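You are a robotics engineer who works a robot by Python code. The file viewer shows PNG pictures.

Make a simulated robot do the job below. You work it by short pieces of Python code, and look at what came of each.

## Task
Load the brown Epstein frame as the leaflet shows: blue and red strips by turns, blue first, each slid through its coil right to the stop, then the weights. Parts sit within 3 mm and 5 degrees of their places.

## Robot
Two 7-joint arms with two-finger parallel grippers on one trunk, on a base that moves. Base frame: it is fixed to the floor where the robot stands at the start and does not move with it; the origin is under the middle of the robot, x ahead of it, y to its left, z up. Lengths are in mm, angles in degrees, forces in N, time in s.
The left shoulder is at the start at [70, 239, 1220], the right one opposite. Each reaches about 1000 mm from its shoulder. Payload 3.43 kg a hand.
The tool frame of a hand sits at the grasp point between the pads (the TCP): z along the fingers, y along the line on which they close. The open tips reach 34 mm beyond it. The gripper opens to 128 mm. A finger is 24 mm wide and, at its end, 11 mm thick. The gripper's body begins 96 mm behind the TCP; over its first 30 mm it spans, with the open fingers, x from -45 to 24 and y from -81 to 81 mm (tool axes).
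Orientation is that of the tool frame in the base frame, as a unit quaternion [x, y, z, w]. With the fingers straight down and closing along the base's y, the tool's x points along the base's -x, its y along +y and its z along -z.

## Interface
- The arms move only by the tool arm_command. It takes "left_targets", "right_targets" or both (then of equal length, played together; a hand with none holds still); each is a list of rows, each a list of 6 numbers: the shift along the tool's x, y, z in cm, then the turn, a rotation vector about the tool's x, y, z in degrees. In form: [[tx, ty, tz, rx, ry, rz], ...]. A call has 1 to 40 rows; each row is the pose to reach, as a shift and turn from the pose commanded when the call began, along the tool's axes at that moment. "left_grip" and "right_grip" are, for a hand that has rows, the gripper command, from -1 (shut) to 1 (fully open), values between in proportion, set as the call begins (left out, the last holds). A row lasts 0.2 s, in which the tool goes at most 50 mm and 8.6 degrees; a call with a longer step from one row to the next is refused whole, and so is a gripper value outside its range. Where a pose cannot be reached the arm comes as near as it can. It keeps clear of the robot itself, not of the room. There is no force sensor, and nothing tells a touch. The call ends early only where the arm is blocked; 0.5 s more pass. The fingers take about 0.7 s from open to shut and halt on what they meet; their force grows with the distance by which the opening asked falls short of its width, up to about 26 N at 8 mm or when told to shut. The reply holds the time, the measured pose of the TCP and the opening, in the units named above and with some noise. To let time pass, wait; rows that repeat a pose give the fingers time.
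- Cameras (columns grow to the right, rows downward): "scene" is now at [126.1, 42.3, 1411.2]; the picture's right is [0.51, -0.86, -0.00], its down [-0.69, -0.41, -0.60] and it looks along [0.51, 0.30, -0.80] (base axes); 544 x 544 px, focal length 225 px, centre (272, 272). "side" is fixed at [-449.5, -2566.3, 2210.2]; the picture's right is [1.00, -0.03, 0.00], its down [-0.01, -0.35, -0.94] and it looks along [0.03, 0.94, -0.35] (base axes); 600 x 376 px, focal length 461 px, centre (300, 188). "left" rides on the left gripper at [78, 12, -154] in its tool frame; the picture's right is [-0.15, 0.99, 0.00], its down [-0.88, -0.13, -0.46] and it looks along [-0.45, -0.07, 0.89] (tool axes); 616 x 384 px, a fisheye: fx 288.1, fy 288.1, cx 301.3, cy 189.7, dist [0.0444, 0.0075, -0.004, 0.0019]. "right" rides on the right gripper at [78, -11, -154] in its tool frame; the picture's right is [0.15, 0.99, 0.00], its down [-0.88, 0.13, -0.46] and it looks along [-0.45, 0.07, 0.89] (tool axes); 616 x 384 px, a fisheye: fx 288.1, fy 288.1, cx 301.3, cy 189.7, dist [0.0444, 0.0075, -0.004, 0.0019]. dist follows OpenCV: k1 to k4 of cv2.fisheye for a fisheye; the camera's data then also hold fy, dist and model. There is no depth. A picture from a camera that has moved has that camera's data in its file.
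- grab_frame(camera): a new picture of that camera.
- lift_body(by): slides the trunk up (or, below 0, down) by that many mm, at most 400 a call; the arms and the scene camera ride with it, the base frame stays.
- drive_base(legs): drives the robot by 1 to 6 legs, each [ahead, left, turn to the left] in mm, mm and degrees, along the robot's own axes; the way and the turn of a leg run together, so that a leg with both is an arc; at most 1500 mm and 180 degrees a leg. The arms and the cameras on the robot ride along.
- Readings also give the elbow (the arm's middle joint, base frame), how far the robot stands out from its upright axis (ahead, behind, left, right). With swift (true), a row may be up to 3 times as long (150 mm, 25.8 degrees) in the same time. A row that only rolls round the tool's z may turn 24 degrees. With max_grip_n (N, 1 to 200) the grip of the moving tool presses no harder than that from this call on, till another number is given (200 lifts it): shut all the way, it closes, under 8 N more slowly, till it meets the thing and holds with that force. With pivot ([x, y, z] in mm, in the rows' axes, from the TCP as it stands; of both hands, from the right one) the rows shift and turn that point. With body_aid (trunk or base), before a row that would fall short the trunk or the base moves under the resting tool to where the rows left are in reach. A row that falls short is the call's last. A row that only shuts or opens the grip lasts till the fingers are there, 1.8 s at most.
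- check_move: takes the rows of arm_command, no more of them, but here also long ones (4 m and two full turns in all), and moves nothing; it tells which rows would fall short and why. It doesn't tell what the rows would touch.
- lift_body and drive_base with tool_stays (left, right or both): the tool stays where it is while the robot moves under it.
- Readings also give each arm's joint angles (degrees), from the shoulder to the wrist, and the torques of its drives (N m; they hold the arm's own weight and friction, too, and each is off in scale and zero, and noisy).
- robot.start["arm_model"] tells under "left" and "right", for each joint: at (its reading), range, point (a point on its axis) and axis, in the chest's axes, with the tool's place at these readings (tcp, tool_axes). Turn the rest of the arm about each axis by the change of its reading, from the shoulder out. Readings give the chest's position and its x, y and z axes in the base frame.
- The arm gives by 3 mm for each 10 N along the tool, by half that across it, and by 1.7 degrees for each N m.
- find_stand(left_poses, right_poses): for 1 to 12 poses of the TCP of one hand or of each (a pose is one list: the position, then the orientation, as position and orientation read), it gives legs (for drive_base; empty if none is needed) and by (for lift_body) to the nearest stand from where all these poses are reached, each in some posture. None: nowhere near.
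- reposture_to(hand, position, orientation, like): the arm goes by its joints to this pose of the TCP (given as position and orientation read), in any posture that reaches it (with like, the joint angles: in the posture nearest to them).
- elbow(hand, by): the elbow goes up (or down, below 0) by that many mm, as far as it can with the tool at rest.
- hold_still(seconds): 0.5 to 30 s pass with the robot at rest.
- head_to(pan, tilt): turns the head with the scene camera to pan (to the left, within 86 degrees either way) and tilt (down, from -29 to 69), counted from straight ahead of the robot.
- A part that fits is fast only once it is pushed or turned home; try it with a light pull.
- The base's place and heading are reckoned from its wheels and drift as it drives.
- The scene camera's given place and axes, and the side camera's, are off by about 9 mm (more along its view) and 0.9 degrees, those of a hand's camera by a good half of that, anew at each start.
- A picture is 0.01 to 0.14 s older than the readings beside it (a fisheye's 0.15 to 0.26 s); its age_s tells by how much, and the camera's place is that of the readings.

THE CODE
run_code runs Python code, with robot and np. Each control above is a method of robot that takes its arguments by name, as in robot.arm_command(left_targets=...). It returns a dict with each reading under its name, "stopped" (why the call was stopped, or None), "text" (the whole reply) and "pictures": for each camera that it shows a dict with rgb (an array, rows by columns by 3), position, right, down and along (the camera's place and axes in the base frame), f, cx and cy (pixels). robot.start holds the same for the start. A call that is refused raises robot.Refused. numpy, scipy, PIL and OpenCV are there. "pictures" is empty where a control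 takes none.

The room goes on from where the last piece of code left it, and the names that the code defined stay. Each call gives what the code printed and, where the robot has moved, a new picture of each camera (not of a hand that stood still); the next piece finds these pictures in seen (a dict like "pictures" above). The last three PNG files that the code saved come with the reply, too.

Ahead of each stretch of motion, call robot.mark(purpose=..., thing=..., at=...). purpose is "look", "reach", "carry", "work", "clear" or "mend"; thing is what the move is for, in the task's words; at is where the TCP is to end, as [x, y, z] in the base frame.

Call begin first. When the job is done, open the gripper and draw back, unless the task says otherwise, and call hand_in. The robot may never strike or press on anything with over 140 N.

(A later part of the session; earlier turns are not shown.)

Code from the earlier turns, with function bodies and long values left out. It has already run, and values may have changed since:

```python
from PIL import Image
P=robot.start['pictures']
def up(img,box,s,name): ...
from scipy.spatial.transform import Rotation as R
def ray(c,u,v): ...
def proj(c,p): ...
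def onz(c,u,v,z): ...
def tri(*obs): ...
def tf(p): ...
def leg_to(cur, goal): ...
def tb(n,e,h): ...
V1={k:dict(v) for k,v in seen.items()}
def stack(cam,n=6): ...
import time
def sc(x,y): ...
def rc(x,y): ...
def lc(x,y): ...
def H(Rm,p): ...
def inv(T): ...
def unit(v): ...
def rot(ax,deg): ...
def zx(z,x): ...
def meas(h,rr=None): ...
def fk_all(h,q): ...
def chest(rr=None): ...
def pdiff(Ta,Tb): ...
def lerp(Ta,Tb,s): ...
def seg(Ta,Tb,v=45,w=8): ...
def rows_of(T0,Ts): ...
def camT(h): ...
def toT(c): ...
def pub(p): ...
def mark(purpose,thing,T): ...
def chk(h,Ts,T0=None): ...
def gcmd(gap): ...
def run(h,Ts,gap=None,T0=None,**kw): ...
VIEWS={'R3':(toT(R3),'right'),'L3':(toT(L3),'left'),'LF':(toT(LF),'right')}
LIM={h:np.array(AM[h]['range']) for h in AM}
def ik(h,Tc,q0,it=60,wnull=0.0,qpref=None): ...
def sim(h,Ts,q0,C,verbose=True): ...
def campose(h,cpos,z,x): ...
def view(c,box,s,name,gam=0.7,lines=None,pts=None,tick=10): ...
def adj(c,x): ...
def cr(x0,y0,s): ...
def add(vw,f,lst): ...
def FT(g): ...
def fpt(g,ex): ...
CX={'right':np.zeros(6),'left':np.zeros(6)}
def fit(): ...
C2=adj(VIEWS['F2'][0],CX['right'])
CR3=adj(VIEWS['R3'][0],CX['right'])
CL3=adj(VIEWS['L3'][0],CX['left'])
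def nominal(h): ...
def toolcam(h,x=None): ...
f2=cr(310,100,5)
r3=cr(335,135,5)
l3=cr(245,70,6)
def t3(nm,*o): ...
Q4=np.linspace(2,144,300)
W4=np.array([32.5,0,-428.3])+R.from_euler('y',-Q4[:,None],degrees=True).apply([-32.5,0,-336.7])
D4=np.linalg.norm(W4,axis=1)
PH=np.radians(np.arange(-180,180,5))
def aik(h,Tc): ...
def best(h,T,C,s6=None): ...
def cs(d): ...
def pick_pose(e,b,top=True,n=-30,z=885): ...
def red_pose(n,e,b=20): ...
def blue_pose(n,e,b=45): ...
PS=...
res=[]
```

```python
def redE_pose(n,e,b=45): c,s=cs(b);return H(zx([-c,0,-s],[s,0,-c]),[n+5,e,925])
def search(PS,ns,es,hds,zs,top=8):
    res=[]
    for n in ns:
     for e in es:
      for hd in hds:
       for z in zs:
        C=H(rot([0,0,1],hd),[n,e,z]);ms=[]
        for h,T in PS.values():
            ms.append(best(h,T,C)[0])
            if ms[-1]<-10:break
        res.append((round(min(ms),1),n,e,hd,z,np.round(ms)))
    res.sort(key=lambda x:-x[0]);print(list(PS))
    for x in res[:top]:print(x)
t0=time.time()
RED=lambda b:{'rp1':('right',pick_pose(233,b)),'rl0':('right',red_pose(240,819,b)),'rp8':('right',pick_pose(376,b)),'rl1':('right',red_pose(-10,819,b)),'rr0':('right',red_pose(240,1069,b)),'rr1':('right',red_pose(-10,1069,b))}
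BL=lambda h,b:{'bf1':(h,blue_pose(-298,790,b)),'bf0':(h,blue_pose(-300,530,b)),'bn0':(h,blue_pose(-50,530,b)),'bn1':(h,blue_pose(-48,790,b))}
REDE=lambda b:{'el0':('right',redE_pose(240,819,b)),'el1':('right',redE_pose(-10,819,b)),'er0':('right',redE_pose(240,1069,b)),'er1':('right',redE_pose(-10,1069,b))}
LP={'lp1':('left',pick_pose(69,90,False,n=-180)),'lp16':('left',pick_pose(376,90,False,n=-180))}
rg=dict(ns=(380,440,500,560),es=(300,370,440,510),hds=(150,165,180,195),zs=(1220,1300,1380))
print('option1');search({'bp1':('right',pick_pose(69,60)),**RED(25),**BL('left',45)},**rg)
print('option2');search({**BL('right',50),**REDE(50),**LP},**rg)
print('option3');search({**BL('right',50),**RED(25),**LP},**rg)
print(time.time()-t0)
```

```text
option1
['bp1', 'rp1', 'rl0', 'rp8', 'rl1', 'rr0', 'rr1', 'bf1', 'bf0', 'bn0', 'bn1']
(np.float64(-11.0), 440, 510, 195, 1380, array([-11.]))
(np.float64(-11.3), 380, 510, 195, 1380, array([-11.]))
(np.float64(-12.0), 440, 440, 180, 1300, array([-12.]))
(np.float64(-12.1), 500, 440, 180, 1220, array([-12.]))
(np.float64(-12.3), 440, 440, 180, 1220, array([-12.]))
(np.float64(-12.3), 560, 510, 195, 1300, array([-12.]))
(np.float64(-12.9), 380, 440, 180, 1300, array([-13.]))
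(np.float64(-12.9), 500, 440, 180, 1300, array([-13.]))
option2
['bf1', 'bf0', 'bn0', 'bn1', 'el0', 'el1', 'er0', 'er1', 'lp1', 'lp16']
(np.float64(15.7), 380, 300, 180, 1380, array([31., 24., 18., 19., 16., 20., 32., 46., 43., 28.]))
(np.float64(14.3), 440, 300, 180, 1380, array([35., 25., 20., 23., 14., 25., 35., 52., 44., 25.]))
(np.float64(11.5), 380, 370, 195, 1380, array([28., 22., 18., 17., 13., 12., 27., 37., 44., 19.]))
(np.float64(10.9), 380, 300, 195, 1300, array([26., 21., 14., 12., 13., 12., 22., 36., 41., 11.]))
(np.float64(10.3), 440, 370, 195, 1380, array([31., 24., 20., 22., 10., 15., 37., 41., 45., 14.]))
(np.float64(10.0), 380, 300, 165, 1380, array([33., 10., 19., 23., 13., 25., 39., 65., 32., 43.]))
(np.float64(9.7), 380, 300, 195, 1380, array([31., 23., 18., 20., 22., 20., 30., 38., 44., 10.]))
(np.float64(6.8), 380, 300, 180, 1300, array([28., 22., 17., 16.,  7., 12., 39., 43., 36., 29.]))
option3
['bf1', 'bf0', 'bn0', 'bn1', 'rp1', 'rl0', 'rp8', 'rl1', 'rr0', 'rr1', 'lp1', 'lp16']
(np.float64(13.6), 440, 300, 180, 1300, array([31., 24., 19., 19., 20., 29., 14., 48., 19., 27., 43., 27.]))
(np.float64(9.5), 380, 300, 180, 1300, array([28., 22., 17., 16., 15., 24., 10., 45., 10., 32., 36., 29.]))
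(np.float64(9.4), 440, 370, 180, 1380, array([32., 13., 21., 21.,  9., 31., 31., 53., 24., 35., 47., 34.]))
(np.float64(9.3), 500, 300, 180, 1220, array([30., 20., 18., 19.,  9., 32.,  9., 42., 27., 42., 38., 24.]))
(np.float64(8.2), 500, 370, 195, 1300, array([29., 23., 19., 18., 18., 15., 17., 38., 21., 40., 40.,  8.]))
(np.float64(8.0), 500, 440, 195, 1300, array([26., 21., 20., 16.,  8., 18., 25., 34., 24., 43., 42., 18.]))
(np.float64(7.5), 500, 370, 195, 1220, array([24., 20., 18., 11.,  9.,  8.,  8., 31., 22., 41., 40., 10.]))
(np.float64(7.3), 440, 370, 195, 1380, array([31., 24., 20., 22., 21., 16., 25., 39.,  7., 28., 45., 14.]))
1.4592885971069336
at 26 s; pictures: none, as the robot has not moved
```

```python
BETA=50
def edge_pose(tail,yaw,b=BETA):
    # yaw: heading of strip (tail->nose) in table frame
    c,s=cs(b);d=np.array([*cs(yaw),0]);z=d*c+np.array([0,0,-s]);x=-d*s+np.array([0,0,-c])
    return H(zx(z,x),np.array(tail,float)+d*15-z*14)
def give_pose(mid,yaw=180):
    Rm=rot([0,0,1],yaw-180)@zx([0,1,0],[1,0,0]);return H(Rm,np.array(mid,float)-Rm[:,2]*29)
for C in (H(rot([0,0,1],180),[420,300,1340]),H(rot([0,0,1],180),[420,250,1380])):
  print(C[:3,3])
  KP={'hand':edge_pose([-40,420,1000],180),'hand160':edge_pose([-40,420,1000],160),'bn0':edge_pose([-51,535,912],90),'bn1':edge_pose([-48,780,912],90),'bf0':edge_pose([-301,535,912],90),'bf1':edge_pose([-298,780,912],90),
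   'rl0':edge_pose([240,819,912],180),'rl1':edge_pose([-20,819,912],180),'rr0':edge_pose([240,1069,912],180),'rr1':edge_pose([-20,1069,912],180)}
  for k,T in KP.items():
    for s6 in(1,-1):
        m,q,el=best('right',T,C,s6);print(k,s6,round(m),q,el,end=' | ')
    print()
  KL={'p1':H(zx([0,0,-1],[1,0,0]),[-180,69,912]),'p16':H(zx([0,0,-1],[1,0,0]),[-180,376,912]),'give':give_pose([-190,420,1000])}
  for k,T in KL.items():
    for s6 in(1,-1):
        m,q,el=best('left',T,C,s6);print(k,s6,round(m),q,el,end=' | ')
    print()
```

```text
[ 420.  300. 1340.]
hand 1 1 [ 106.9    7.7 -146.1  143.4 -151.6   80.8  -26.3] [ -61.3  578.9 1439.1] | hand -1 1 [ 106.9    7.7 -146.1  143.4   28.4  -80.8  153.7] [ -61.3  578.9 1439.1] | 
hand160 1 6 [ 105.6    3.4 -139.6  138.5 -132.6   85.4  -14.8] [ -64.7  544.2 1432.4] | hand160 -1 6 [ 105.6    3.4 -139.6  138.5   47.4  -85.4  165.2] [ -64.7  544.2 1432.4] | 
bn0 1 18 [  86.3   21.  -125.9  110.8 -104.6   96.9    5.6] [ -52.4  668.1 1295.1] | bn0 -1 1 [  97.1   10.8 -142.7  110.8   84.1  -79.2 -171.2] [ -69.5  600.4 1367.2] | 
bn1 1 20 [  83.7   55.3 -122.8  114.1 -126.5   94.9  -20.1] [  92.3  876.2 1293.8] | bn1 -1 15 [  77.8   57.1 -114.6  114.1   51.1  -98.6  157.1] [ 106.1  883.1 1273.2] | 
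bf0 1 24 [  81.5    8.4 -119.    53.6 -105.6   91.1  -38.7] [ -65.9  574.  1261.8] | bf0 -1 24 [  81.5    8.4 -119.    53.6   74.4  -91.1  141.3] [ -65.9  574.  1261.8] | 
bf1 1 31 [  81.    31.2 -115.9   58.4 -115.5   82.2  -51.6] [ -19.8  736.1 1266.9] | bf1 -1 31 [  81.    31.2 -115.9   58.4   64.5  -82.2  128.4] [ -19.8  736.1 1266.9] | 
rl0 1 10 [108.9  67.4 136.2 134.1 114.8  77.2 -27.6] [ 211.   943.5 1365.1] | rl0 -1 10 [108.9  67.4 136.2 134.1 -65.2 -77.2 152.4] [ 211.   943.5 1365.1] | 
rl1 1 21 [ -34.8   60.5   14.3  122.5 -141.7   47.8 -150.4] [ 445.6  916.1 1155. ] | rl1 -1 21 [-43.2  75.6   9.4 122.5  26.8 -37.4  53.3] [ 401.   955.6 1244.7] | 
rr0 1 34 [134.8  72.4 113.3  92.2  89.5  62.1  15.8] [ 274.2  956.8 1402.5] | rr0 -1 32 [-33.5  29.5  73.5  92.2  75.2 -82.6 -55.2] [ 544.3  777.6 1037.4] | 
rr1 1 34 [  -3.1   39.2   48.    81.8 -123.7   78.8  137.7] [ 350.2  829.  1023.3] | rr1 -1 49 [-16.7  49.9  37.2  81.8  70.9 -62.6 -33.8] [ 405.3  879.7 1083.2] | 
p1 1 44 [  78.8   39.1 -103.3   95.  -101.    70.7 -121.1] [  10.5 -184.8 1265. ] | p1 -1 44 [  78.8   39.1 -103.3   95.    79.   -70.7   58.9] [  10.5 -184.8 1265. ] | 
p16 1 26 [  70.1    3.4  -89.9   74.6 -108.9   83.8 -107.7] [ -49.1   67.6 1194.8] | p16 -1 26 [ 70.1   3.4 -89.9  74.6  71.1 -83.8  72.3] [ -49.1   67.6 1194.8] | 
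give 1 39 [  66.8   23.  -106.4   74.8   23.1   41.4  132.5] [ -15.1  -77.9 1172. ] | give -1 32 [ 39.2  18.3 -53.5  74.8 131.7 -49.1  -1.5] [  78.   -49.1 1031.1] | 
[ 420.  250. 1380.]
hand 1 2 [  95.8   23.6 -143.9  142.3 -162.2   85.3  -40.5] [ -45.7  643.7 1395.1] | hand -1 2 [  95.8   23.6 -143.9  142.3   17.8  -85.3  139.5] [ -45.7  643.7 1395.1] | 
hand160 1 5 [  94.3   17.3 -138.1  138.7 -144.8   93.7  -24.7] [ -61.1  596.1 1387.5] | hand160 -1 5 [  94.3   17.3 -138.1  138.7   35.2  -93.7  155.3] [ -61.1  596.1 1387.5] | 
bn0 1 19 [  81.6   27.  -126.5  109.2 -112.5   95.7    1.8] [ -31.4  660.9 1304.1] | bn0 -1 0 [  62.4   34.1  -99.2  109.2   53.  -115.1  170.4] [  26.9  702.9 1203.5] | 
bn1 1 25 [  75.3   59.6 -117.2  107.5 -133.    90.5  -26.7] [ 124.7  844.2 1304.9] | bn1 -1 21 [  68.7   60.9 -107.9  107.5   44.6  -93.6  150.2] [ 139.5  848.8 1285.8] | 
bf0 1 28 [  77.8   11.8 -118.7   51.2 -109.2   86.9  -41.1] [ -57.3  549.  1275.4] | bf0 -1 28 [  77.8   11.8 -118.7   51.2   70.8  -86.9  138.9] [ -57.3  549.  1275.4] | 
bf1 1 37 [  73.5   32.2 -107.6   49.1 -122.1   78.2  -58.5] [  -5.6  691.6 1263.6] | bf1 -1 37 [  73.5   32.2 -107.6   49.1   57.9  -78.2  121.5] [  -5.6  691.6 1263.6] | 
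rl0 1 21 [130.5  76.7 124.8 122.7 110.8  60.8 -24.8] [ 287.8  912.5 1413.5] | rl0 -1 21 [-44.4  10.1  59.  122.7  67.9 -68.5 -41.5] [ 634.4  592.  1071. ] | 
rl1 1 23 [  -6.5   16.4   43.5  112.  -139.9   83.3  149.4] [377.1 632.  976. ] | rl1 -1 32 [-32.4  54.4  16.6 112.   46.6 -44.2  12.4] [ 458.4  843.  1159.6] | 
rr0 1 36 [ -30.5   34.5   71.1   76.6 -104.    79.3  115.1] [ 516.2  757.4 1086.1] | rr0 -1 36 [-30.5  34.5  71.1  76.6  76.  -79.3 -64.9] [ 516.2  757.4 1086.1] | 
rr1 1 62 [  2.3  85.5 -47.7  65.  -12.1  21.9  98.2] [ 330.7  914.6 1323.8] | rr1 -1 56 [-10.   52.   32.3  65.   76.6 -59.4 -47.2] [ 371.1  837.7 1129.6] | 
p1 1 43 [  72.1   33.   -98.9   91.  -106.    72.1 -118.3] [  -2.  -195.9 1260.2] | p1 -1 43 [ 72.1  33.  -98.9  91.   74.  -72.1  61.7] [  -2.  -195.9 1260.2] | 
p16 1 18 [  65.6   -4.6  -88.3   62.9 -113.4   82.3 -111.3] [ -31.8   77.5 1206. ] | p16 -1 18 [ 65.6  -4.6 -88.3  62.9  66.6 -82.3  68.7] [ -31.8   77.5 1206. ] | 
give 1 39 [  61.7   15.6 -103.6   65.6   19.8   42.2  133.1] [ -12.2  -74.  1174.2] | give -1 33 [ 38.2  10.9 -53.6  65.6 130.6 -50.1  -7.1] [  76.7  -44.8 1058.1] |
at 26 s; pictures: none, as the robot has not moved
```

```python
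Qs=[[89,37.2,-69.9,120.5,-80.7,107.1,-95.5],[79.2,29.7,-82.6,63.6,-129.1,51.3,-135.7],[78,32.8,-82.9,47.3,-100.2,73.5,-166.2],[9.1,45.3,-36.2,131.6,-164.2,49.7,-149.4]]
C=chest();Tq=[C@fk_all('right',q)[0] for q in Qs]
for wn in(0,0.1,0.3):
  for i in range(3):
    if i<2:Ts=seg(Tq[i],Tq[i+1],15,3)
    else:
        Tm=lerp(Tq[i],Tq[i+1],.4);Tm[2,3]+=30;Ts=seg(Tq[i],Tm,15,3)+seg(Tm,Tq[i+1],15,3)
    q=np.array(Qs[i],float)
    for T in Ts:q,e,_=ik('right',inv(C)@T,q,wnull=wn)
    print(wn,q,Qs[i+1],np.round(e,1))
import os;print(os.cpu_count())
```

```text
0 [  76.1   29.2  -76.    63.6 -132.1   53.9 -138.5] [79.2, 29.7, -82.6, 63.6, -129.1, 51.3, -135.7] [0. 0.]
0 [  77.9   32.8  -82.7   47.3 -100.3   73.6 -166.2] [78, 32.8, -82.9, 47.3, -100.2, 73.5, -166.2] [0. 0.]
0 [   8.9   45.1  -35.8  131.6 -164.    49.8 -149.8] [9.1, 45.3, -36.2, 131.6, -164.2, 49.7, -149.4] [0. 0.]
0.1 [  81.5   29.9  -87.6   63.6 -126.9   49.3 -133.7] [79.2, 29.7, -82.6, 63.6, -129.1, 51.3, -135.7] [0. 0.]
0.1 [  78.8   32.9  -85.1   47.3  -98.6   72.7 -166.1] [78, 32.8, -82.9, 47.3, -100.2, 73.5, -166.2] [0. 0.]
0.1 [   8.2   44.4  -34.7  131.6 -163.4   50.1 -151.1] [9.1, 45.3, -36.2, 131.6, -164.2, 49.7, -149.4] [0. 0.]
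0.3 [  84.1   29.9  -93.1   63.6 -124.5   47.  -131.5] [79.2, 29.7, -82.6, 63.6, -129.1, 51.3, -135.7] [0. 0.]
0.3 [  80.2   32.9  -88.9   47.3  -95.7   71.2 -165.9] [78, 32.8, -82.9, 47.3, -100.2, 73.5, -166.2] [0. 0.]
0.3 [   5.8   41.6  -30.6  131.6 -161.1   51.3 -156. ] [9.1, 45.3, -36.2, 131.6, -164.2, 49.7, -149.4] [0. 0.]
2
at 26 s; pictures: none, as the robot has not moved
```

```python
def rotb(ax,a):
    c,s=np.cos(a),np.sin(a);M=np.zeros(a.shape+(3,3));i,j=[(1,2),(2,0),(0,1)][ax]
    M[...,ax,ax]=1;M[...,i,i]=c;M[...,j,j]=c;M[...,i,j]=-s;M[...,j,i]=s;return M
def fkb(h,q):
    sg=1 if h=='left' else -1;a=np.radians(q);N=len(q)
    ax=[(1,-1),(0,sg),(2,sg),(1,-1),(2,sg),(1,-1),(2,sg)];Rm=np.tile(np.eye(3),(N,1,1));p=np.tile([65.1,sg*239.5,.6],(N,1));A_=[];P_=[]
    for i,(k,s) in enumerate(ax):
        if i==3:p=p+Rm@np.array([32.5,0,-428.3])
        if i==4:p=p+Rm@np.array([-32.5,0,-336.7])
        A_.append(Rm[:,:,k]*s);P_.append(p);Rm=Rm@rotb(k,s*a[:,i])
    t=p-236*Rm[:,:,2];return Rm*np.array([-1,1,-1.]),t,np.stack(A_,1),np.stack(P_,1)
def stepb(h,q,Rt,pt,it=2):
    for _ in range(it):
        Rm,t,A_,P_=fkb(h,q);D=Rt@Rm.transpose(0,2,1)
        er=.5*np.stack([D[:,2,1]-D[:,1,2],D[:,0,2]-D[:,2,0],D[:,1,0]-D[:,0,1]],1)
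        e=np.c_[(pt-t)/300,er];J=np.concatenate([np.cross(A_,t[:,None]-P_)/300,A_],2)
        dq=(J@np.linalg.solve(J.transpose(0,2,1)@J+1e-4*np.eye(6),e[...,None]))[...,0]
        q=q+np.clip(np.degrees(dq),-25,25)
    return q,P_,np.linalg.norm(e,axis=1)
def hand_pose(tail,roll,yaw=180):
    # roll 0: strip on edge (right hand comes from the right), 90: flat
    T=edge_pose([0,0,0],180);M=rot([0,0,1],yaw-180)@rot([1,0,0],-(90-roll));return H(M,tail)@T
print(hand_pose([0,0,0],0))
DEST={'bn':([-51,535,914],[-48,785,914],90),'bf':([-301,535,914],[-298,785,914],90),'rl':([240,819,914],[-15,819,914],180),'rr':([240,1069,914],[-15,1069,914],180)}
def rpath(TH,k):
    a,b,yw=DEST[k];Ta=edge_pose(a,yw);Tu=Ta.copy();Tu[2,3]+=70
    return [lerp(TH,Tu,(i+1)/20) for i in range(20)]+[lerp(Tu,Ta,.5),Ta]+[lerp(Ta,edge_pose(b,yw),(i+1)/7) for i in range(7)]
t0=time.time();ALL=[]
for he in(300,400,500):
 for roll in(0,35,70):
  TH=hand_pose([-40,he,990],roll);cf=[];q0=[];Cs=[]
  for n in(400,460):
   for e in(180,240,300,360):
    for hd in(165,180,195):
     for z in(1250,1340,1430):
      C=H(rot([0,0,1],hd),[n,e,z]);o=aik('right',inv(C)@TH)
      if o is None:continue
      q,el,m=o
      for i in np.where((m>8)&(el[:,1]<-200)&(np.arange(len(m))%3==0))[0]:cf.append((he,roll,n,e,hd,z));q0.append(q[i]);Cs.append(C)
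  if not cf:continue
  q0=np.array(q0);Cs=np.array(Cs);Ci=np.linalg.inv(Cs);ms=[];trav=[]
  for k in DEST:
    q=q0.copy();m=np.full(len(q),99.);tr=np.zeros(len(q))
    for T in rpath(TH,k):
        Tc=Ci@T;qn,P_,er=stepb('right',q,Tc[:,:3,:3],Tc[:,:3,3]);tr+=np.abs(qn-q).max(1);q=qn
        mm=np.minimum(q-LIM['right'][:,0],LIM['right'][:,1]-q).min(1);el=P_[:,3];elw=(Cs[:,:3,:3]@el[...,None])[...,0]+Cs[:,:3,3]
        mm=np.minimum(mm,np.maximum(elw[:,2]-980,elw[:,0]-130)/3);mm=np.minimum(mm,np.maximum(-el[:,1]-230,el[:,0]-300)/3)
        mm=np.where(er>.05,-50,mm);m=np.minimum(m,mm)
    ms.append(m);trav.append(tr)
  ms=np.array(ms).T;trav=np.array(trav).T
  ALL+=[(round(ms[i].min(),1),cf[i],q0[i].round(),ms[i].round(),trav[i].round()) for i in range(len(cf))]
ALL.sort(key=lambda x:-x[0]);print(len(ALL),time.time()-t0)
for x in ALL[:25]:print(*x)
```

```text
[[ 0.8 -0.  -0.6 -6. ]
 [-0.6 -0.  -0.8 10.7]
 [-0.   1.  -0.   0. ]
 [ 0.   0.   0.   1. ]]
5834 2.6960411071777344
2.4 (300, 35, 460, 180, 180, 1340) [  66.   58. -109.  132.  -19.  -37.  152.] [ 3. 11.  2.  8.] [123. 161. 154. 210.]
1.8 (500, 0, 400, 180, 165, 1250) [ 24.  66. -52. 115.  -3.  25. 149.] [ 2.  3. 15. 23.] [192. 213. 160. 140.]
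-3.4 (300, 35, 460, 240, 180, 1340) [  71.   47. -116.  133.  -20.  -48.  158.] [ 2. 11. -3.  4.] [124. 157. 151. 248.]
-4.0 (500, 35, 460, 240, 195, 1430) [-27.  20.  29. 119.  77. -56.  12.] [-4. 10. -0. 11.] [158. 168.  98. 116.]
-4.6 (500, 35, 400, 180, 180, 1430) [-20.  26.  19. 116.  82. -60.   8.] [-5. 10.  7. 22.] [158. 171.  98. 135.]
-4.8 (400, 35, 460, 300, 180, 1340) [  68.   54. -112.  133.  -20.  -41.  154.] [-5. 11. -5.  5.] [132. 162. 136. 221.]
-5.0 (400, 35, 460, 240, 180, 1340) [  60.   64. -102.  131.  -18.  -29.  148.] [-5. 12.  2. 10.] [133. 153. 131. 166.]
-5.8 (500, 0, 400, 180, 195, 1430) [-19.   5.  53.  97. 108. -86.  -0.] [-6.  6. 18. 18.] [191. 184.  90. 130.]
-5.8 (500, 35, 400, 180, 195, 1430) [-38.  21.  36. 118.  91. -54.   1.] [-6.  3.  0.  9.] [169. 166. 100. 138.]
-6.1 (400, 0, 460, 240, 195, 1430) [-22.   8.  23. 106. 106. -55.  -1.] [-6.  8.  0. 10.] [185. 196.  99. 115.]
-6.2 (500, 0, 460, 240, 195, 1430) [-18.   8.  39.  99. 108. -71.  -0.] [-6.  8. 11. 16.] [186. 194.  89. 106.]
-6.3 (400, 35, 400, 180, 180, 1430) [-20.  27.   3. 124.  66. -48.  22.] [-4.  8. -6. 12.] [142. 159. 129. 157.]
-6.3 (500, 35, 460, 180, 195, 1250) [ 119.   34.  133.  132.  -82.  -93. -125.] [-6. -6. -4. 13.] [166. 181.  85. 120.]
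-6.3 (500, 35, 460, 180, 195, 1250) [ 130.   43.  135.  132.  -85.  -79. -127.] [-6. -2. -5. 13.] [173. 176.  92. 129.]
-6.3 (500, 35, 460, 180, 195, 1250) [  67.  110. -105.  132. -129.   -6.  -97.] [-6.  7. -1.  2.] [189. 166.  84. 124.]
-6.3 (500, 35, 460, 180, 195, 1250) [  67.  110. -105.  132.   51.    6.   83.] [-6.  7. -1. 11.] [189. 166.  84. 124.]
-6.9 (400, 0, 400, 180, 165, 1340) [ 14.  50. -49. 112. -23.  19. 154.] [-7.  7. 17. 18.] [175. 198. 213. 187.]
-6.9 (400, 0, 400, 180, 180, 1430) [-18.  12.  15. 104. 106. -61.  -1.] [-7.  9.  9. 23.] [180. 193.  98. 135.]
-6.9 (500, 0, 400, 240, 195, 1430) [-28.   9.  36. 104. 115. -67.  -5.] [-7.  0.  3. 10.] [200. 191.  96. 107.]
-7.3 (300, 0, 400, 180, 180, 1430) [-19.  16.  -4. 109. 106. -41.  -2.] [-7.  8. -5. 12.] [183. 199. 124. 151.]
-7.3 (500, 0, 400, 180, 180, 1430) [-14.  14.  28.  96. 108. -76.  -0.] [-7.  9. 17. 29.] [181. 192.  89. 127.]
-7.7 (500, 35, 460, 180, 195, 1250) [ 143.   51.  135.  132.  -87.  -64. -128.] [-8. -7. -6. 13.] [186. 182. 104. 136.]
-8.6 (400, 0, 400, 240, 195, 1430) [-31.  10.  19. 111. 114. -49.  -8.] [-9.  1. -7.  3.] [202. 197. 110. 114.]
-8.7 (400, 35, 460, 180, 195, 1340) [ -3.  -3.  50. 134.  63. -99.  16.] [-9. -3.  7. 10.] [153. 158.  95. 129.]
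-8.8 (400, 0, 400, 180, 195, 1430) [-29.   9.  30. 107. 114. -61.  -6.] [-9.  1.  2.  9.] [190. 188.  99. 134.]
at 26 s; pictures: none, as the robot has not moved
```

```python
def evalset(h,TH,keys,bases,pathf):
  cf=[];q0=[];Cs=[];sg=1 if h=='left' else -1
  for (n,e,hd,z) in bases:
      C=H(rot([0,0,1],hd),[n,e,z]);o=aik(h,inv(C)@TH)
      if o is None:continue
      q,el,m=o
      for i in np.where((m>10)&(sg*el[:,1]>200)&(np.arange(len(m))%3==0))[0]:cf.append((n,e,hd,z));q0.append(q[i]);Cs.append(C)
  if not cf:return []
  q0=np.array(q0);Cs=np.array(Cs);Ci=np.linalg.inv(Cs);ms=[];trav=[]
  for k in keys:
    q=q0.copy();m=np.full(len(q),99.);tr=np.zeros(len(q))
    for T in pathf(TH,k):
        Tc=Ci@T;qn,P_,er=stepb(h,q,Tc[:,:3,:3],Tc[:,:3,3]);tr+=np.abs(qn-q).max(1);q=qn
        mm=np.minimum(q-LIM[h][:,0],LIM[h][:,1]-q).min(1);el=P_[:,3];elw=(Cs[:,:3,:3]@el[...,None])[...,0]+Cs[:,:3,3]
        mm=np.minimum(mm,np.maximum(elw[:,2]-980,elw[:,0]-130)/3);mm=np.minimum(mm,np.maximum(sg*el[:,1]-230,el[:,0]-300)/3)
        mm=np.where(er>.05,-50,mm);m=np.minimum(m,mm)
    ms.append(m);trav.append(tr)
  ms=np.array(ms).T;trav=np.array(trav).T
  return [(round(ms[i].min(),1),cf[i],q0[i].round(),ms[i].round(),trav[i].round()) for i in range(len(cf))]
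t0=time.time()
bases=[(n,e,hd,z) for n in(380,440,500) for e in(150,220,290,360,430) for hd in(150,165,180,195) for z in(1250,1340,1430)]
RES={'b':[],'r':[]}
for col,keys,yaws in(('b',('bn','bf'),(180,150)),('r',('rl','rr'),(180,205))):
 for he in(250,350,450,550):
  for roll in(0,45,90):
   for yw in yaws:
    RES[col]+=[x+((he,roll,yw),) for x in evalset('right',hand_pose([-40,he,990],roll,yw),keys,bases,rpath)]
bb={}
for col in RES:
    for x in RES[col]:
        k=x[1][:3];d=bb.setdefault(k,{})
        if col not in d or x[0]>d[col][0]:d[col]=x
L=sorted([(min(d['b'][0],d['r'][0]),k) for k,d in bb.items() if len(d)==2],reverse=True)
print(time.time()-t0)
for m,k in L[:10]:print(m,k);print('   ',*bb[k]['b']);print('   ',*bb[k]['r'])
```

```text
16.25307869911194
14.2 (500, 290, 195)
    14.2 (500, 290, 195, 1430) [  87.   13. -133.  120. -147.   85.  -37.] [14. 14.] [ 74. 119.] (250, 90, 180)
    15.0 (500, 290, 195, 1430) [ -4.  22.  30.  78. 111. -92.  -3.] [15. 21.] [100. 100.] (550, 0, 205)
12.6 (500, 290, 180)
    12.6 (500, 290, 180, 1250) [ 108.   22. -124.  131. -122.   90.  -37.] [13. 16.] [ 64. 134.] (450, 90, 150)
    13.6 (500, 290, 180, 1430) [ 10.   4.  20.  80.  90. -95.   1.] [14. 18.] [107. 109.] (450, 0, 205)
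12.5 (440, 290, 180)
    12.5 (440, 290, 180, 1430) [  86.   15. -135.  126. -142.   94.  -22.] [13. 13.] [ 66. 129.] (450, 90, 150)
    13.1 (440, 290, 180, 1430) [ -8.   6.  27.  97.  98. -76.   3.] [13. 28.] [ 92. 102.] (550, 0, 180)
12.0 (500, 220, 195)
    12.0 (500, 220, 195, 1430) [  86.   29. -134.  126. -141.   94.  -22.] [13. 12.] [ 60. 122.] (350, 90, 150)
    27.0 (500, 220, 195, 1430) [ -2.  73. -58.  88.  47.  58.  98.] [27. 30.] [157. 129.] (550, 0, 180)
11.8 (440, 290, 195)
    11.8 (440, 290, 195, 1430) [  86.    7. -136.  126. -146.   92.  -28.] [12. 12.] [80. 94.] (250, 90, 180)
    17.5 (440, 290, 195, 1430) [-12.  71. -52. 101.  51.  52.  84.] [17. 21.] [149. 111.] (550, 0, 180)
11.2 (440, 220, 180)
    11.2 (440, 220, 180, 1340) [  96.    6. -129.  133. -142.   87.  -40.] [11. 13.] [ 75. 104.] (250, 90, 180)
    23.1 (440, 220, 180, 1430) [ -4.   9.  35.  91. 100. -85.   2.] [23. 25.] [ 88. 114.] (550, 0, 180)
11.1 (380, 290, 165)
    11.1 (380, 290, 165, 1340) [  96.    1. -128.  134. -131.   95.  -23.] [11. 13.] [ 64. 112.] (450, 90, 150)
    11.9 (380, 290, 165, 1430) [ -6.   8.  11.  98.  98. -74.   3.] [12. 33.] [ 96. 109.] (550, 0, 180)
10.4 (500, 220, 180)
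    10.4 (500, 220, 180, 1250) [ 107.   13. -121.  129. -131.   79.  -53.] [12. 10.] [ 76. 131.] (250, 90, 180)
    23.6 (500, 220, 180, 1430) [  1.  13.  29.  83. 100. -80.   1.] [24. 29.] [ 90. 120.] (550, 0, 180)
8.4 (440, 360, 195)
    11.1 (440, 360, 195, 1430) [  88.   -1. -133.  117. -138.   88.  -29.] [11. 14.] [83. 93.] (250, 90, 180)
    8.4 (440, 360, 195, 1430) [ 11.  69. -79. 106.  66.  52.  68.] [ 8. 31.] [151. 113.] (550, 0, 180)
7.4 (500, 360, 195)
    12.3 (500, 360, 195, 1340) [  97.    6. -126.  119. -132.   85.  -40.] [12. 21.] [ 82. 103.] (250, 90, 180)
    7.4 (500, 360, 195, 1430) [ -5.  20.  23.  85. 110. -83.  -2.] [ 7. 16.] [109. 101.] (550, 0, 205)
at 26 s; pictures: none, as the robot has not moved
```

```python
def giver_for(tail,roll,yaw,d=150):
    # left tool pose holding the strip d from its tail, 10 mm of finger past the centre line
    M=rot([0,0,1],yaw-180)@rot([1,0,0],roll);return H(M,tail)@H(zx([0,0,-1],[1,0,0]),[-d,0,29])
def hand_pose(tail,roll,yaw=180):
    M=rot([0,0,1],yaw-180)@rot([1,0,0],-(90-roll));return H(M,tail)@edge_pose([0,0,0],180)
def lpath(TH,e):
    Tp=H(zx([0,0,-1],[1,0,0]),[-180,e,911]);Tu=Tp.copy();Tu[2,3]+=80
    return [lerp(TH,Tu,(i+1)/12) for i in range(12)]+[lerp(Tu,Tp,.5),Tp]
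t0=time.time()
bases=[(n,e,hd,z) for n in(400,460,520) for e in(100,160,220,280) for hd in(165,178,191) for z in(1280,1360,1440)]
RES={'b':[],'r':[]}
for col,keys,yaws,es in(('b',('bn','bf'),(180,155,130),(69,213)),('r',('rl','rr'),(180,205),(233,376))):
 for he in(230,330,430,530):
  for roll in(0,30,60,90):
   for yw in yaws:
    tail=[-30,he,1000]
    Ls=evalset('left',giver_for(tail,roll,yw),es,bases,lpath);lb={}
    for x in Ls:
        if x[1] not in lb or x[0]>lb[x[1]][0]:lb[x[1]]=x
    ok=[b for b in lb if lb[b][0]>6]
    RES[col]+=[x+((he,roll,yw),lb[x[1]][0],lb[x[1]][2]) for x in evalset('right',hand_pose(tail,roll,yw),keys,ok,rpath) if x[0]>4]
print(time.time()-t0,len(RES['b']),len(RES['r']))
from collections import defaultdict
db=defaultdict(list);dr=defaultdict(list)
for x in RES['b']:db[x[1]].append(x)
for x in RES['r']:dr[x[1]].append(x)
L=[]
for k in db:
    bst=None
    for b in db[k]:
        for r_ in dr.get(k,[]):
            m=min(b[0],r_[0],b[6],r_[6],20);dq=np.abs(b[2]-r_[2]).max()
            sc_=m-dq/15-(b[4].sum()+r_[4].sum())/60
            if bst is None or sc_>bst[0]:bst=(sc_,m,dq,b,r_)
    if bst:L.append(bst)
L.sort(key=lambda x:-x[0])
for x in L[:10]:print(np.round(x[:3],1));print('   ',*x[3]);print('   ',*x[4])
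```

```text
15.227609634399414 15 1482
[ -7.8  12.9 180. ]
    14.1 (460, 220, 178, 1360) [  96.    2. -128.  127. -141.   85.  -42.] [14. 14.] [ 72. 126.] (230, 90, 180) 25.4 [ 40.  28. -53.  68. 143. -59. -11.]
    12.9 (460, 220, 178, 1360) [ 37.  52. -75. 102.  -0.  31. 138.] [13. 14.] [180. 144.] (330, 0, 205) 13.8 [ 74.   9. -80.  81.  73. -94.  96.]
[-11.6  10.5 229. ]
    11.1 (460, 220, 178, 1280) [ 104.    5. -121.  132. -132.   85.  -45.] [11. 14.] [ 76. 109.] (230, 90, 180) 21.1 [ 43.  32. -52.  79. 141. -54.   0.]
    10.5 (460, 220, 178, 1280) [  9.  32.  16. 109.  97. -91.  16.] [11. 15.] [105. 122.] (530, 30, 205) 16.2 [ 77.   1. -80.  83.  67. -69. 108.]
[-12.9   6.3 176. ]
    6.3 (400, 160, 165, 1280) [ 104.    1. -120.  129. -109.   97.  -16.] [ 6. 17.] [ 58. 107.] (330, 90, 130) 22.7 [ 60.   3. -66.  39. 144. -92. -10.]
    8.4 (400, 160, 165, 1280) [ 11.  42.  -4. 133.  63. -79.  36.] [ 8. 12.] [125. 159.] (530, 60, 180) 28.2 [ 69.  16. -81.  89.  76. -32.  83.]
[-13.1   5.  153. ]
    5.0 (400, 280, 178, 1440) [  78.    1. -126.  123. -138.  105.  -24.] [ 5. 11.] [ 63. 103.] (330, 90, 155) 7.8 [  42.   -2.  -21.   30.  100. -100.  -20.]
    10.4 (400, 280, 178, 1440) [ 44.  61. -92. 114. -14.  10. 129.] [10. 24.] [129. 181.] (430, 30, 205) 24.5 [ 50.  21. -70. 104.  49. -72. 100.]
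[-13.3   4.9 148. ]
    9.0 (400, 280, 165, 1360) [  95.    1. -129.  132. -135.   93.  -28.] [12.  9.] [ 64. 128.] (430, 90, 155) 25.1 [ 39.  17. -45.  64. 129. -72.  -4.]
    4.9 (400, 280, 165, 1360) [ 20.  47. -64. 116.  13.   9. 115.] [ 5. 22.] [148. 160.] (430, 0, 180) 31.0 [ 82.  15. -94.  90.  83. -84.  90.]
[-15.3   6.6 228. ]
    10.1 (460, 280, 178, 1360) [  95.    8. -129.  131. -145.   85.  -44.] [10. 15.] [ 74. 131.] (330, 90, 180) 25.8 [ 36.  20. -41.  68. 128. -62.  -3.]
    6.6 (460, 280, 178, 1360) [  7.  16.  18. 108.  83. -98.   8.] [ 7. 15.] [ 95. 104.] (530, 30, 205) 23.0 [ 71.   9. -83.  89.  63. -64. 106.]
at 26 s; pictures: none, as the robot has not moved
```

```python
def bH(Rm,p):
    T=np.tile(np.eye(4),(len(p),1,1));T[:,:3,:3]=Rm;T[:,:3,3]=p;return T
def binv(T): Rt=T[:,:3,:3].transpose(0,2,1);return bH(Rt,-(Rt@T[:,:3,3:])[...,0])
def bseg(Ta,Tb,n):
    rv=R.from_matrix(Ta[:,:3,:3].transpose(0,2,1)@Tb[:,:3,:3]).as_rotvec()
    return [bH(Ta[:,:3,:3]@R.from_rotvec(rv*s).as_matrix(),Ta[:,:3,3]*(1-s)+Tb[:,:3,3]*s) for s in np.arange(1,n+1)/n]
def bstrip(tail,yaw,roll): return bH(rotb(2,np.radians(yaw-180))@rotb(0,np.radians(roll-90)),tail)
def bsim(h,q,Ts,Cs,Ci,it=2):
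    sg=1 if h=='left' else -1;m=np.full(len(q),99.);tr=np.zeros(len(q))
    for T in Ts:
        Tc=Ci@T;qn,P_,er=stepb(h,q,Tc[:,:3,:3],Tc[:,:3,3],it);tr+=np.abs(qn-q).max(1);q=qn
        mm=np.minimum(q-LIM[h][:,0],LIM[h][:,1]-q).min(1);el=P_[:,3];elw=(Cs[:,:3,:3]@el[...,None])[...,0]+Cs[:,:3,3]
        mm=np.minimum(mm,np.maximum(elw[:,2]-980,elw[:,0]-130)/3);mm=np.minimum(mm,np.maximum(sg*el[:,1]-230,el[:,0]-300)/3)
        mm=np.minimum(mm,q[:,3]-10);m=np.minimum(m,mm-np.clip(er-.02,0,1)*200)
    return q,m,tr
def settle(h,q,T,Ci):
    Tc=Ci@T;return stepb(h,q,Tc[:,:3,:3],Tc[:,:3,3],10)[0]
FLIP=H(rot([0,0,1],180),[0,0,0])
def cost(X,top,bb=53,br=53,trans=True,full=False):
    N=len(X);Cs=bH(rotb(2,np.radians(X[:,2])),np.c_[X[:,0],X[:,1],X[:,3]]);Ci=binv(Cs);rep=lambda T:np.tile(T,(N,1,1))
    Eb=edge_pose([0,0,0],180,bb);Er=edge_pose([0,0,0],180,br)@(FLIP if top else np.eye(4))
    Sb=bstrip(X[:,4:7],X[:,7],X[:,8]);Sr=bstrip(X[:,9:12],X[:,12],X[:,13])
    Gv=H(rot([1,0,0],90),[0,0,0])@H(zx([0,0,-1],[1,0,0]),[-130,0,29])
    qb=settle('right',X[:,14:21],Sb@Eb,Ci);qr=settle('right',X[:,21:28],Sr@Er,Ci);M={};TR={};Q={'b':qb,'r':qr}
    for k,(a,b,yw) in DEST.items():
        E,S_,q=(Eb,Sb,qb) if k[0]=='b' else (Er,Sr,qr)
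        Ta=rep(H(rot([0,0,1],yw-180),a)@E);Tb=rep(H(rot([0,0,1],yw-180),b)@E);Tu=Ta.copy();Tu[:,2,3]+=60
        q,M[k],TR[k]=bsim('right',q,[S_@E]+bseg(S_@E,Tu,12)+[Ta]+bseg(Ta,Tb,5),Cs,Ci);Q[k]=q
        if trans and k in('bf','rl'):
            Tn=Sr@Er if k=='bf' else Sb@Eb;Tu=Tb.copy();Tu[:,2,3]+=60
            q2,M[k+'>'],TR[k+'>']=bsim('right',q,[Tu]+bseg(Tu,Tn,16),Cs,Ci)
            M[k+'>']=np.minimum(M[k+'>'],40-np.abs(q2-(qr if k=='bf' else qb)).max(1))
    for k,S_,es in(('Lb',Sb,(69,213)),('Lr',Sr,(233,376))):
      for e in es:
        Tp=rep(H(zx([0,0,-1],[1,0,0]),[-160,e,911]));Tu=Tp.copy();Tu[:,2,3]+=80
        q=settle('left',X[:,28:35],Tp,Ci);q,M[k+str(e)],TR[k+str(e)]=bsim('left',q,[Tp,Tu]+bseg(Tu,S_@Gv,8),Cs,Ci);Q[k+str(e)]=q
    ms=np.array(list(M.values()));tr=np.array(list(TR.values()))
    c=np.log(np.exp(-ms/4).sum(0))*4+tr.sum(0)/150
    if full:return {k:round(v[0]) for k,v in M.items()},{k:round(v[0]) for k,v in TR.items()},{k:v[0].round().tolist() for k,v in Q.items()}
    return c
lo=np.r_[370,50,150,1200,-130,150,990,110,0,-130,250,990,150,0,[-200]*21];hi=np.r_[600,500,210,1450,120,650,1080,200,90,200,800,1080,230,90,[200]*21]
def opt(x0,its=22,N=260,**kw):
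    mu=np.array(x0,float);sd=np.r_[40,60,10,60,50,80,25,20,25,50,80,25,20,25,[15]*21];rng=np.random.default_rng(0);bst=(1e9,None)
    for i in range(its):
        X=np.clip(mu+sd*rng.standard_normal((N,len(mu))),lo,hi);c=cost(X,**kw);o=np.argsort(c)[:N//8]
        if c[o[0]]<bst[0]:bst=(c[o[0]],X[o[0]].copy())
        sd=.5*sd+.5*np.sqrt(((X[o]-mu)**2).mean(0));mu=X[o].mean(0)
    print(round(bst[0],1),bst[1][:14].round());[print('  ',z) for z in cost(bst[1][None],full=True,**kw)];return bst[1]
t0=time.time();qL=[60,20,-75,85,95,-70,60]
xa=opt([460,220,178,1380,-60,260,1000,170,80,0,500,1000,195,20,96,2,-128,127,-141,85,-42,0,20,20,100,100,-80,5]+qL,top=False,trans=False)
xb=opt([460,220,178,1380,-60,260,1000,170,80,0,500,1000,195,20,96,2,-128,127,-141,85,-42,0,20,20,100,-80,80,5]+qL,top=True,br=25,trans=True)
print(time.time()-t0)
```

```text
-8.6 [ 409.  231.  175. 1436.  -81.  258. 1009.  164.   82.  -49.  513.  990.  192.   26.]
   {'bn': 16, 'bf': 19, 'rl': 20, 'rr': 30, 'Lb69': 30, 'Lb213': 27, 'Lr233': 24, 'Lr376': 22}
   {'bn': 64, 'bf': 105, 'rl': 91, 'rr': 109, 'Lb69': 91, 'Lb213': 99, 'Lr233': 28, 'Lr376': 29}
   {'b': [86.0, 3.0, -128.0, 120.0, -145.0, 86.0, -32.0], 'r': [-3.0, 19.0, 15.0, 102.0, 86.0, -83.0, 0.0], 'bn': [79.0, 51.0, -130.0, 99.0, -131.0, 77.0, -25.0], 'bf': [71.0, 21.0, -118.0, 30.0, -109.0, 66.0, -67.0], 'rl': [-11.0, 27.0, 27.0, 103.0, 44.0, -69.0, -23.0], 'rr': [7.0, 47.0, 27.0, 51.0, 67.0, -63.0, -58.0], 'Lb69': [44.0, 18.0, -52.0, 50.0, 130.0, -77.0, -13.0], 'Lb213': [43.0, 17.0, -50.0, 50.0, 128.0, -78.0, -12.0], 'Lr233': [59.0, 1.0, -77.0, 77.0, 58.0, -68.0, 88.0], 'Lr376': [59.0, 1.0, -77.0, 77.0, 58.0, -68.0, 88.0]}
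5.1 [ 412.  196.  166. 1306. -126.  202. 1051.  179.   85. -125.  396. 1028.  229.   19.]
   {'bn': 9, 'bf': 16, 'bf>': 7, 'rl': 8, 'rl>': 8, 'rr': 29, 'Lb69': 21, 'Lb213': 18, 'Lr233': 18, 'Lr376': 19}
   {'bn': 86, 'bf': 103, 'bf>': 119, 'rl': 188, 'rl>': 109, 'rr': 160, 'Lb69': 87, 'Lb213': 93, 'Lr233': 57, 'Lr376': 55}
   {'b': [99.0, 2.0, -108.0, 117.0, -128.0, 76.0, -67.0], 'r': [28.0, 30.0, -29.0, 97.0, -68.0, 62.0, 7.0], 'bn': [90.0, 49.0, -122.0, 102.0, -124.0, 86.0, -41.0], 'bf': [80.0, 12.0, -112.0, 26.0, -111.0, 73.0, -79.0], 'rl': [-15.0, 49.0, 8.0, 106.0, -116.0, 28.0, -17.0], 'rr': [16.0, 52.0, 11.0, 51.0, -75.0, 53.0, -74.0], 'Lb69': [38.0, 47.0, -43.0, 88.0, 139.0, -51.0, 7.0], 'Lb213': [36.0, 45.0, -38.0, 88.0, 134.0, -53.0, 10.0], 'Lr233': [73.0, 27.0, -71.0, 108.0, 64.0, -93.0, 138.0], 'Lr376': [72.0, 27.0, -70.0, 108.0, 64.0, -93.0, 138.0]}
7.592791557312012
at 26 s; pictures: none, as the robot has not moved
```

```python
def tile(ims,name,cols=2):
    w=max(i.width for i in ims);h_=max(i.height for i in ims);n=len(ims)
    o=Image.new('RGB',(w*min(cols,n),h_*((n+cols-1)//cols)))
    for k,i in enumerate(ims):o.paste(i,((k%cols)*w,(k//cols)*h_))
    o.save(name)
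tile([view(VIEWS['F1'][0],(170,130,220,190),12,None,.6),view(VIEWS['F1'][0],(370,155,420,215),12,None,.6),
      view(VIEWS['LF'][0],(170,130,220,190),12,None,.6),view(VIEWS['LF'][0],(370,155,420,215),12,None,.6)],'a.png')
tile([view(P['left'],(185,150,235,210),12,None,.6),view(P['left'],(380,125,430,185),12,None,.6),
      view(VIEWS['L3'][0],(185,150,235,210),12,None,.6),view(V1['left'],(380,125,430,185),12,None,.6)],'b.png')
```

```text
at 26 s; pictures: a.png, b.png
```

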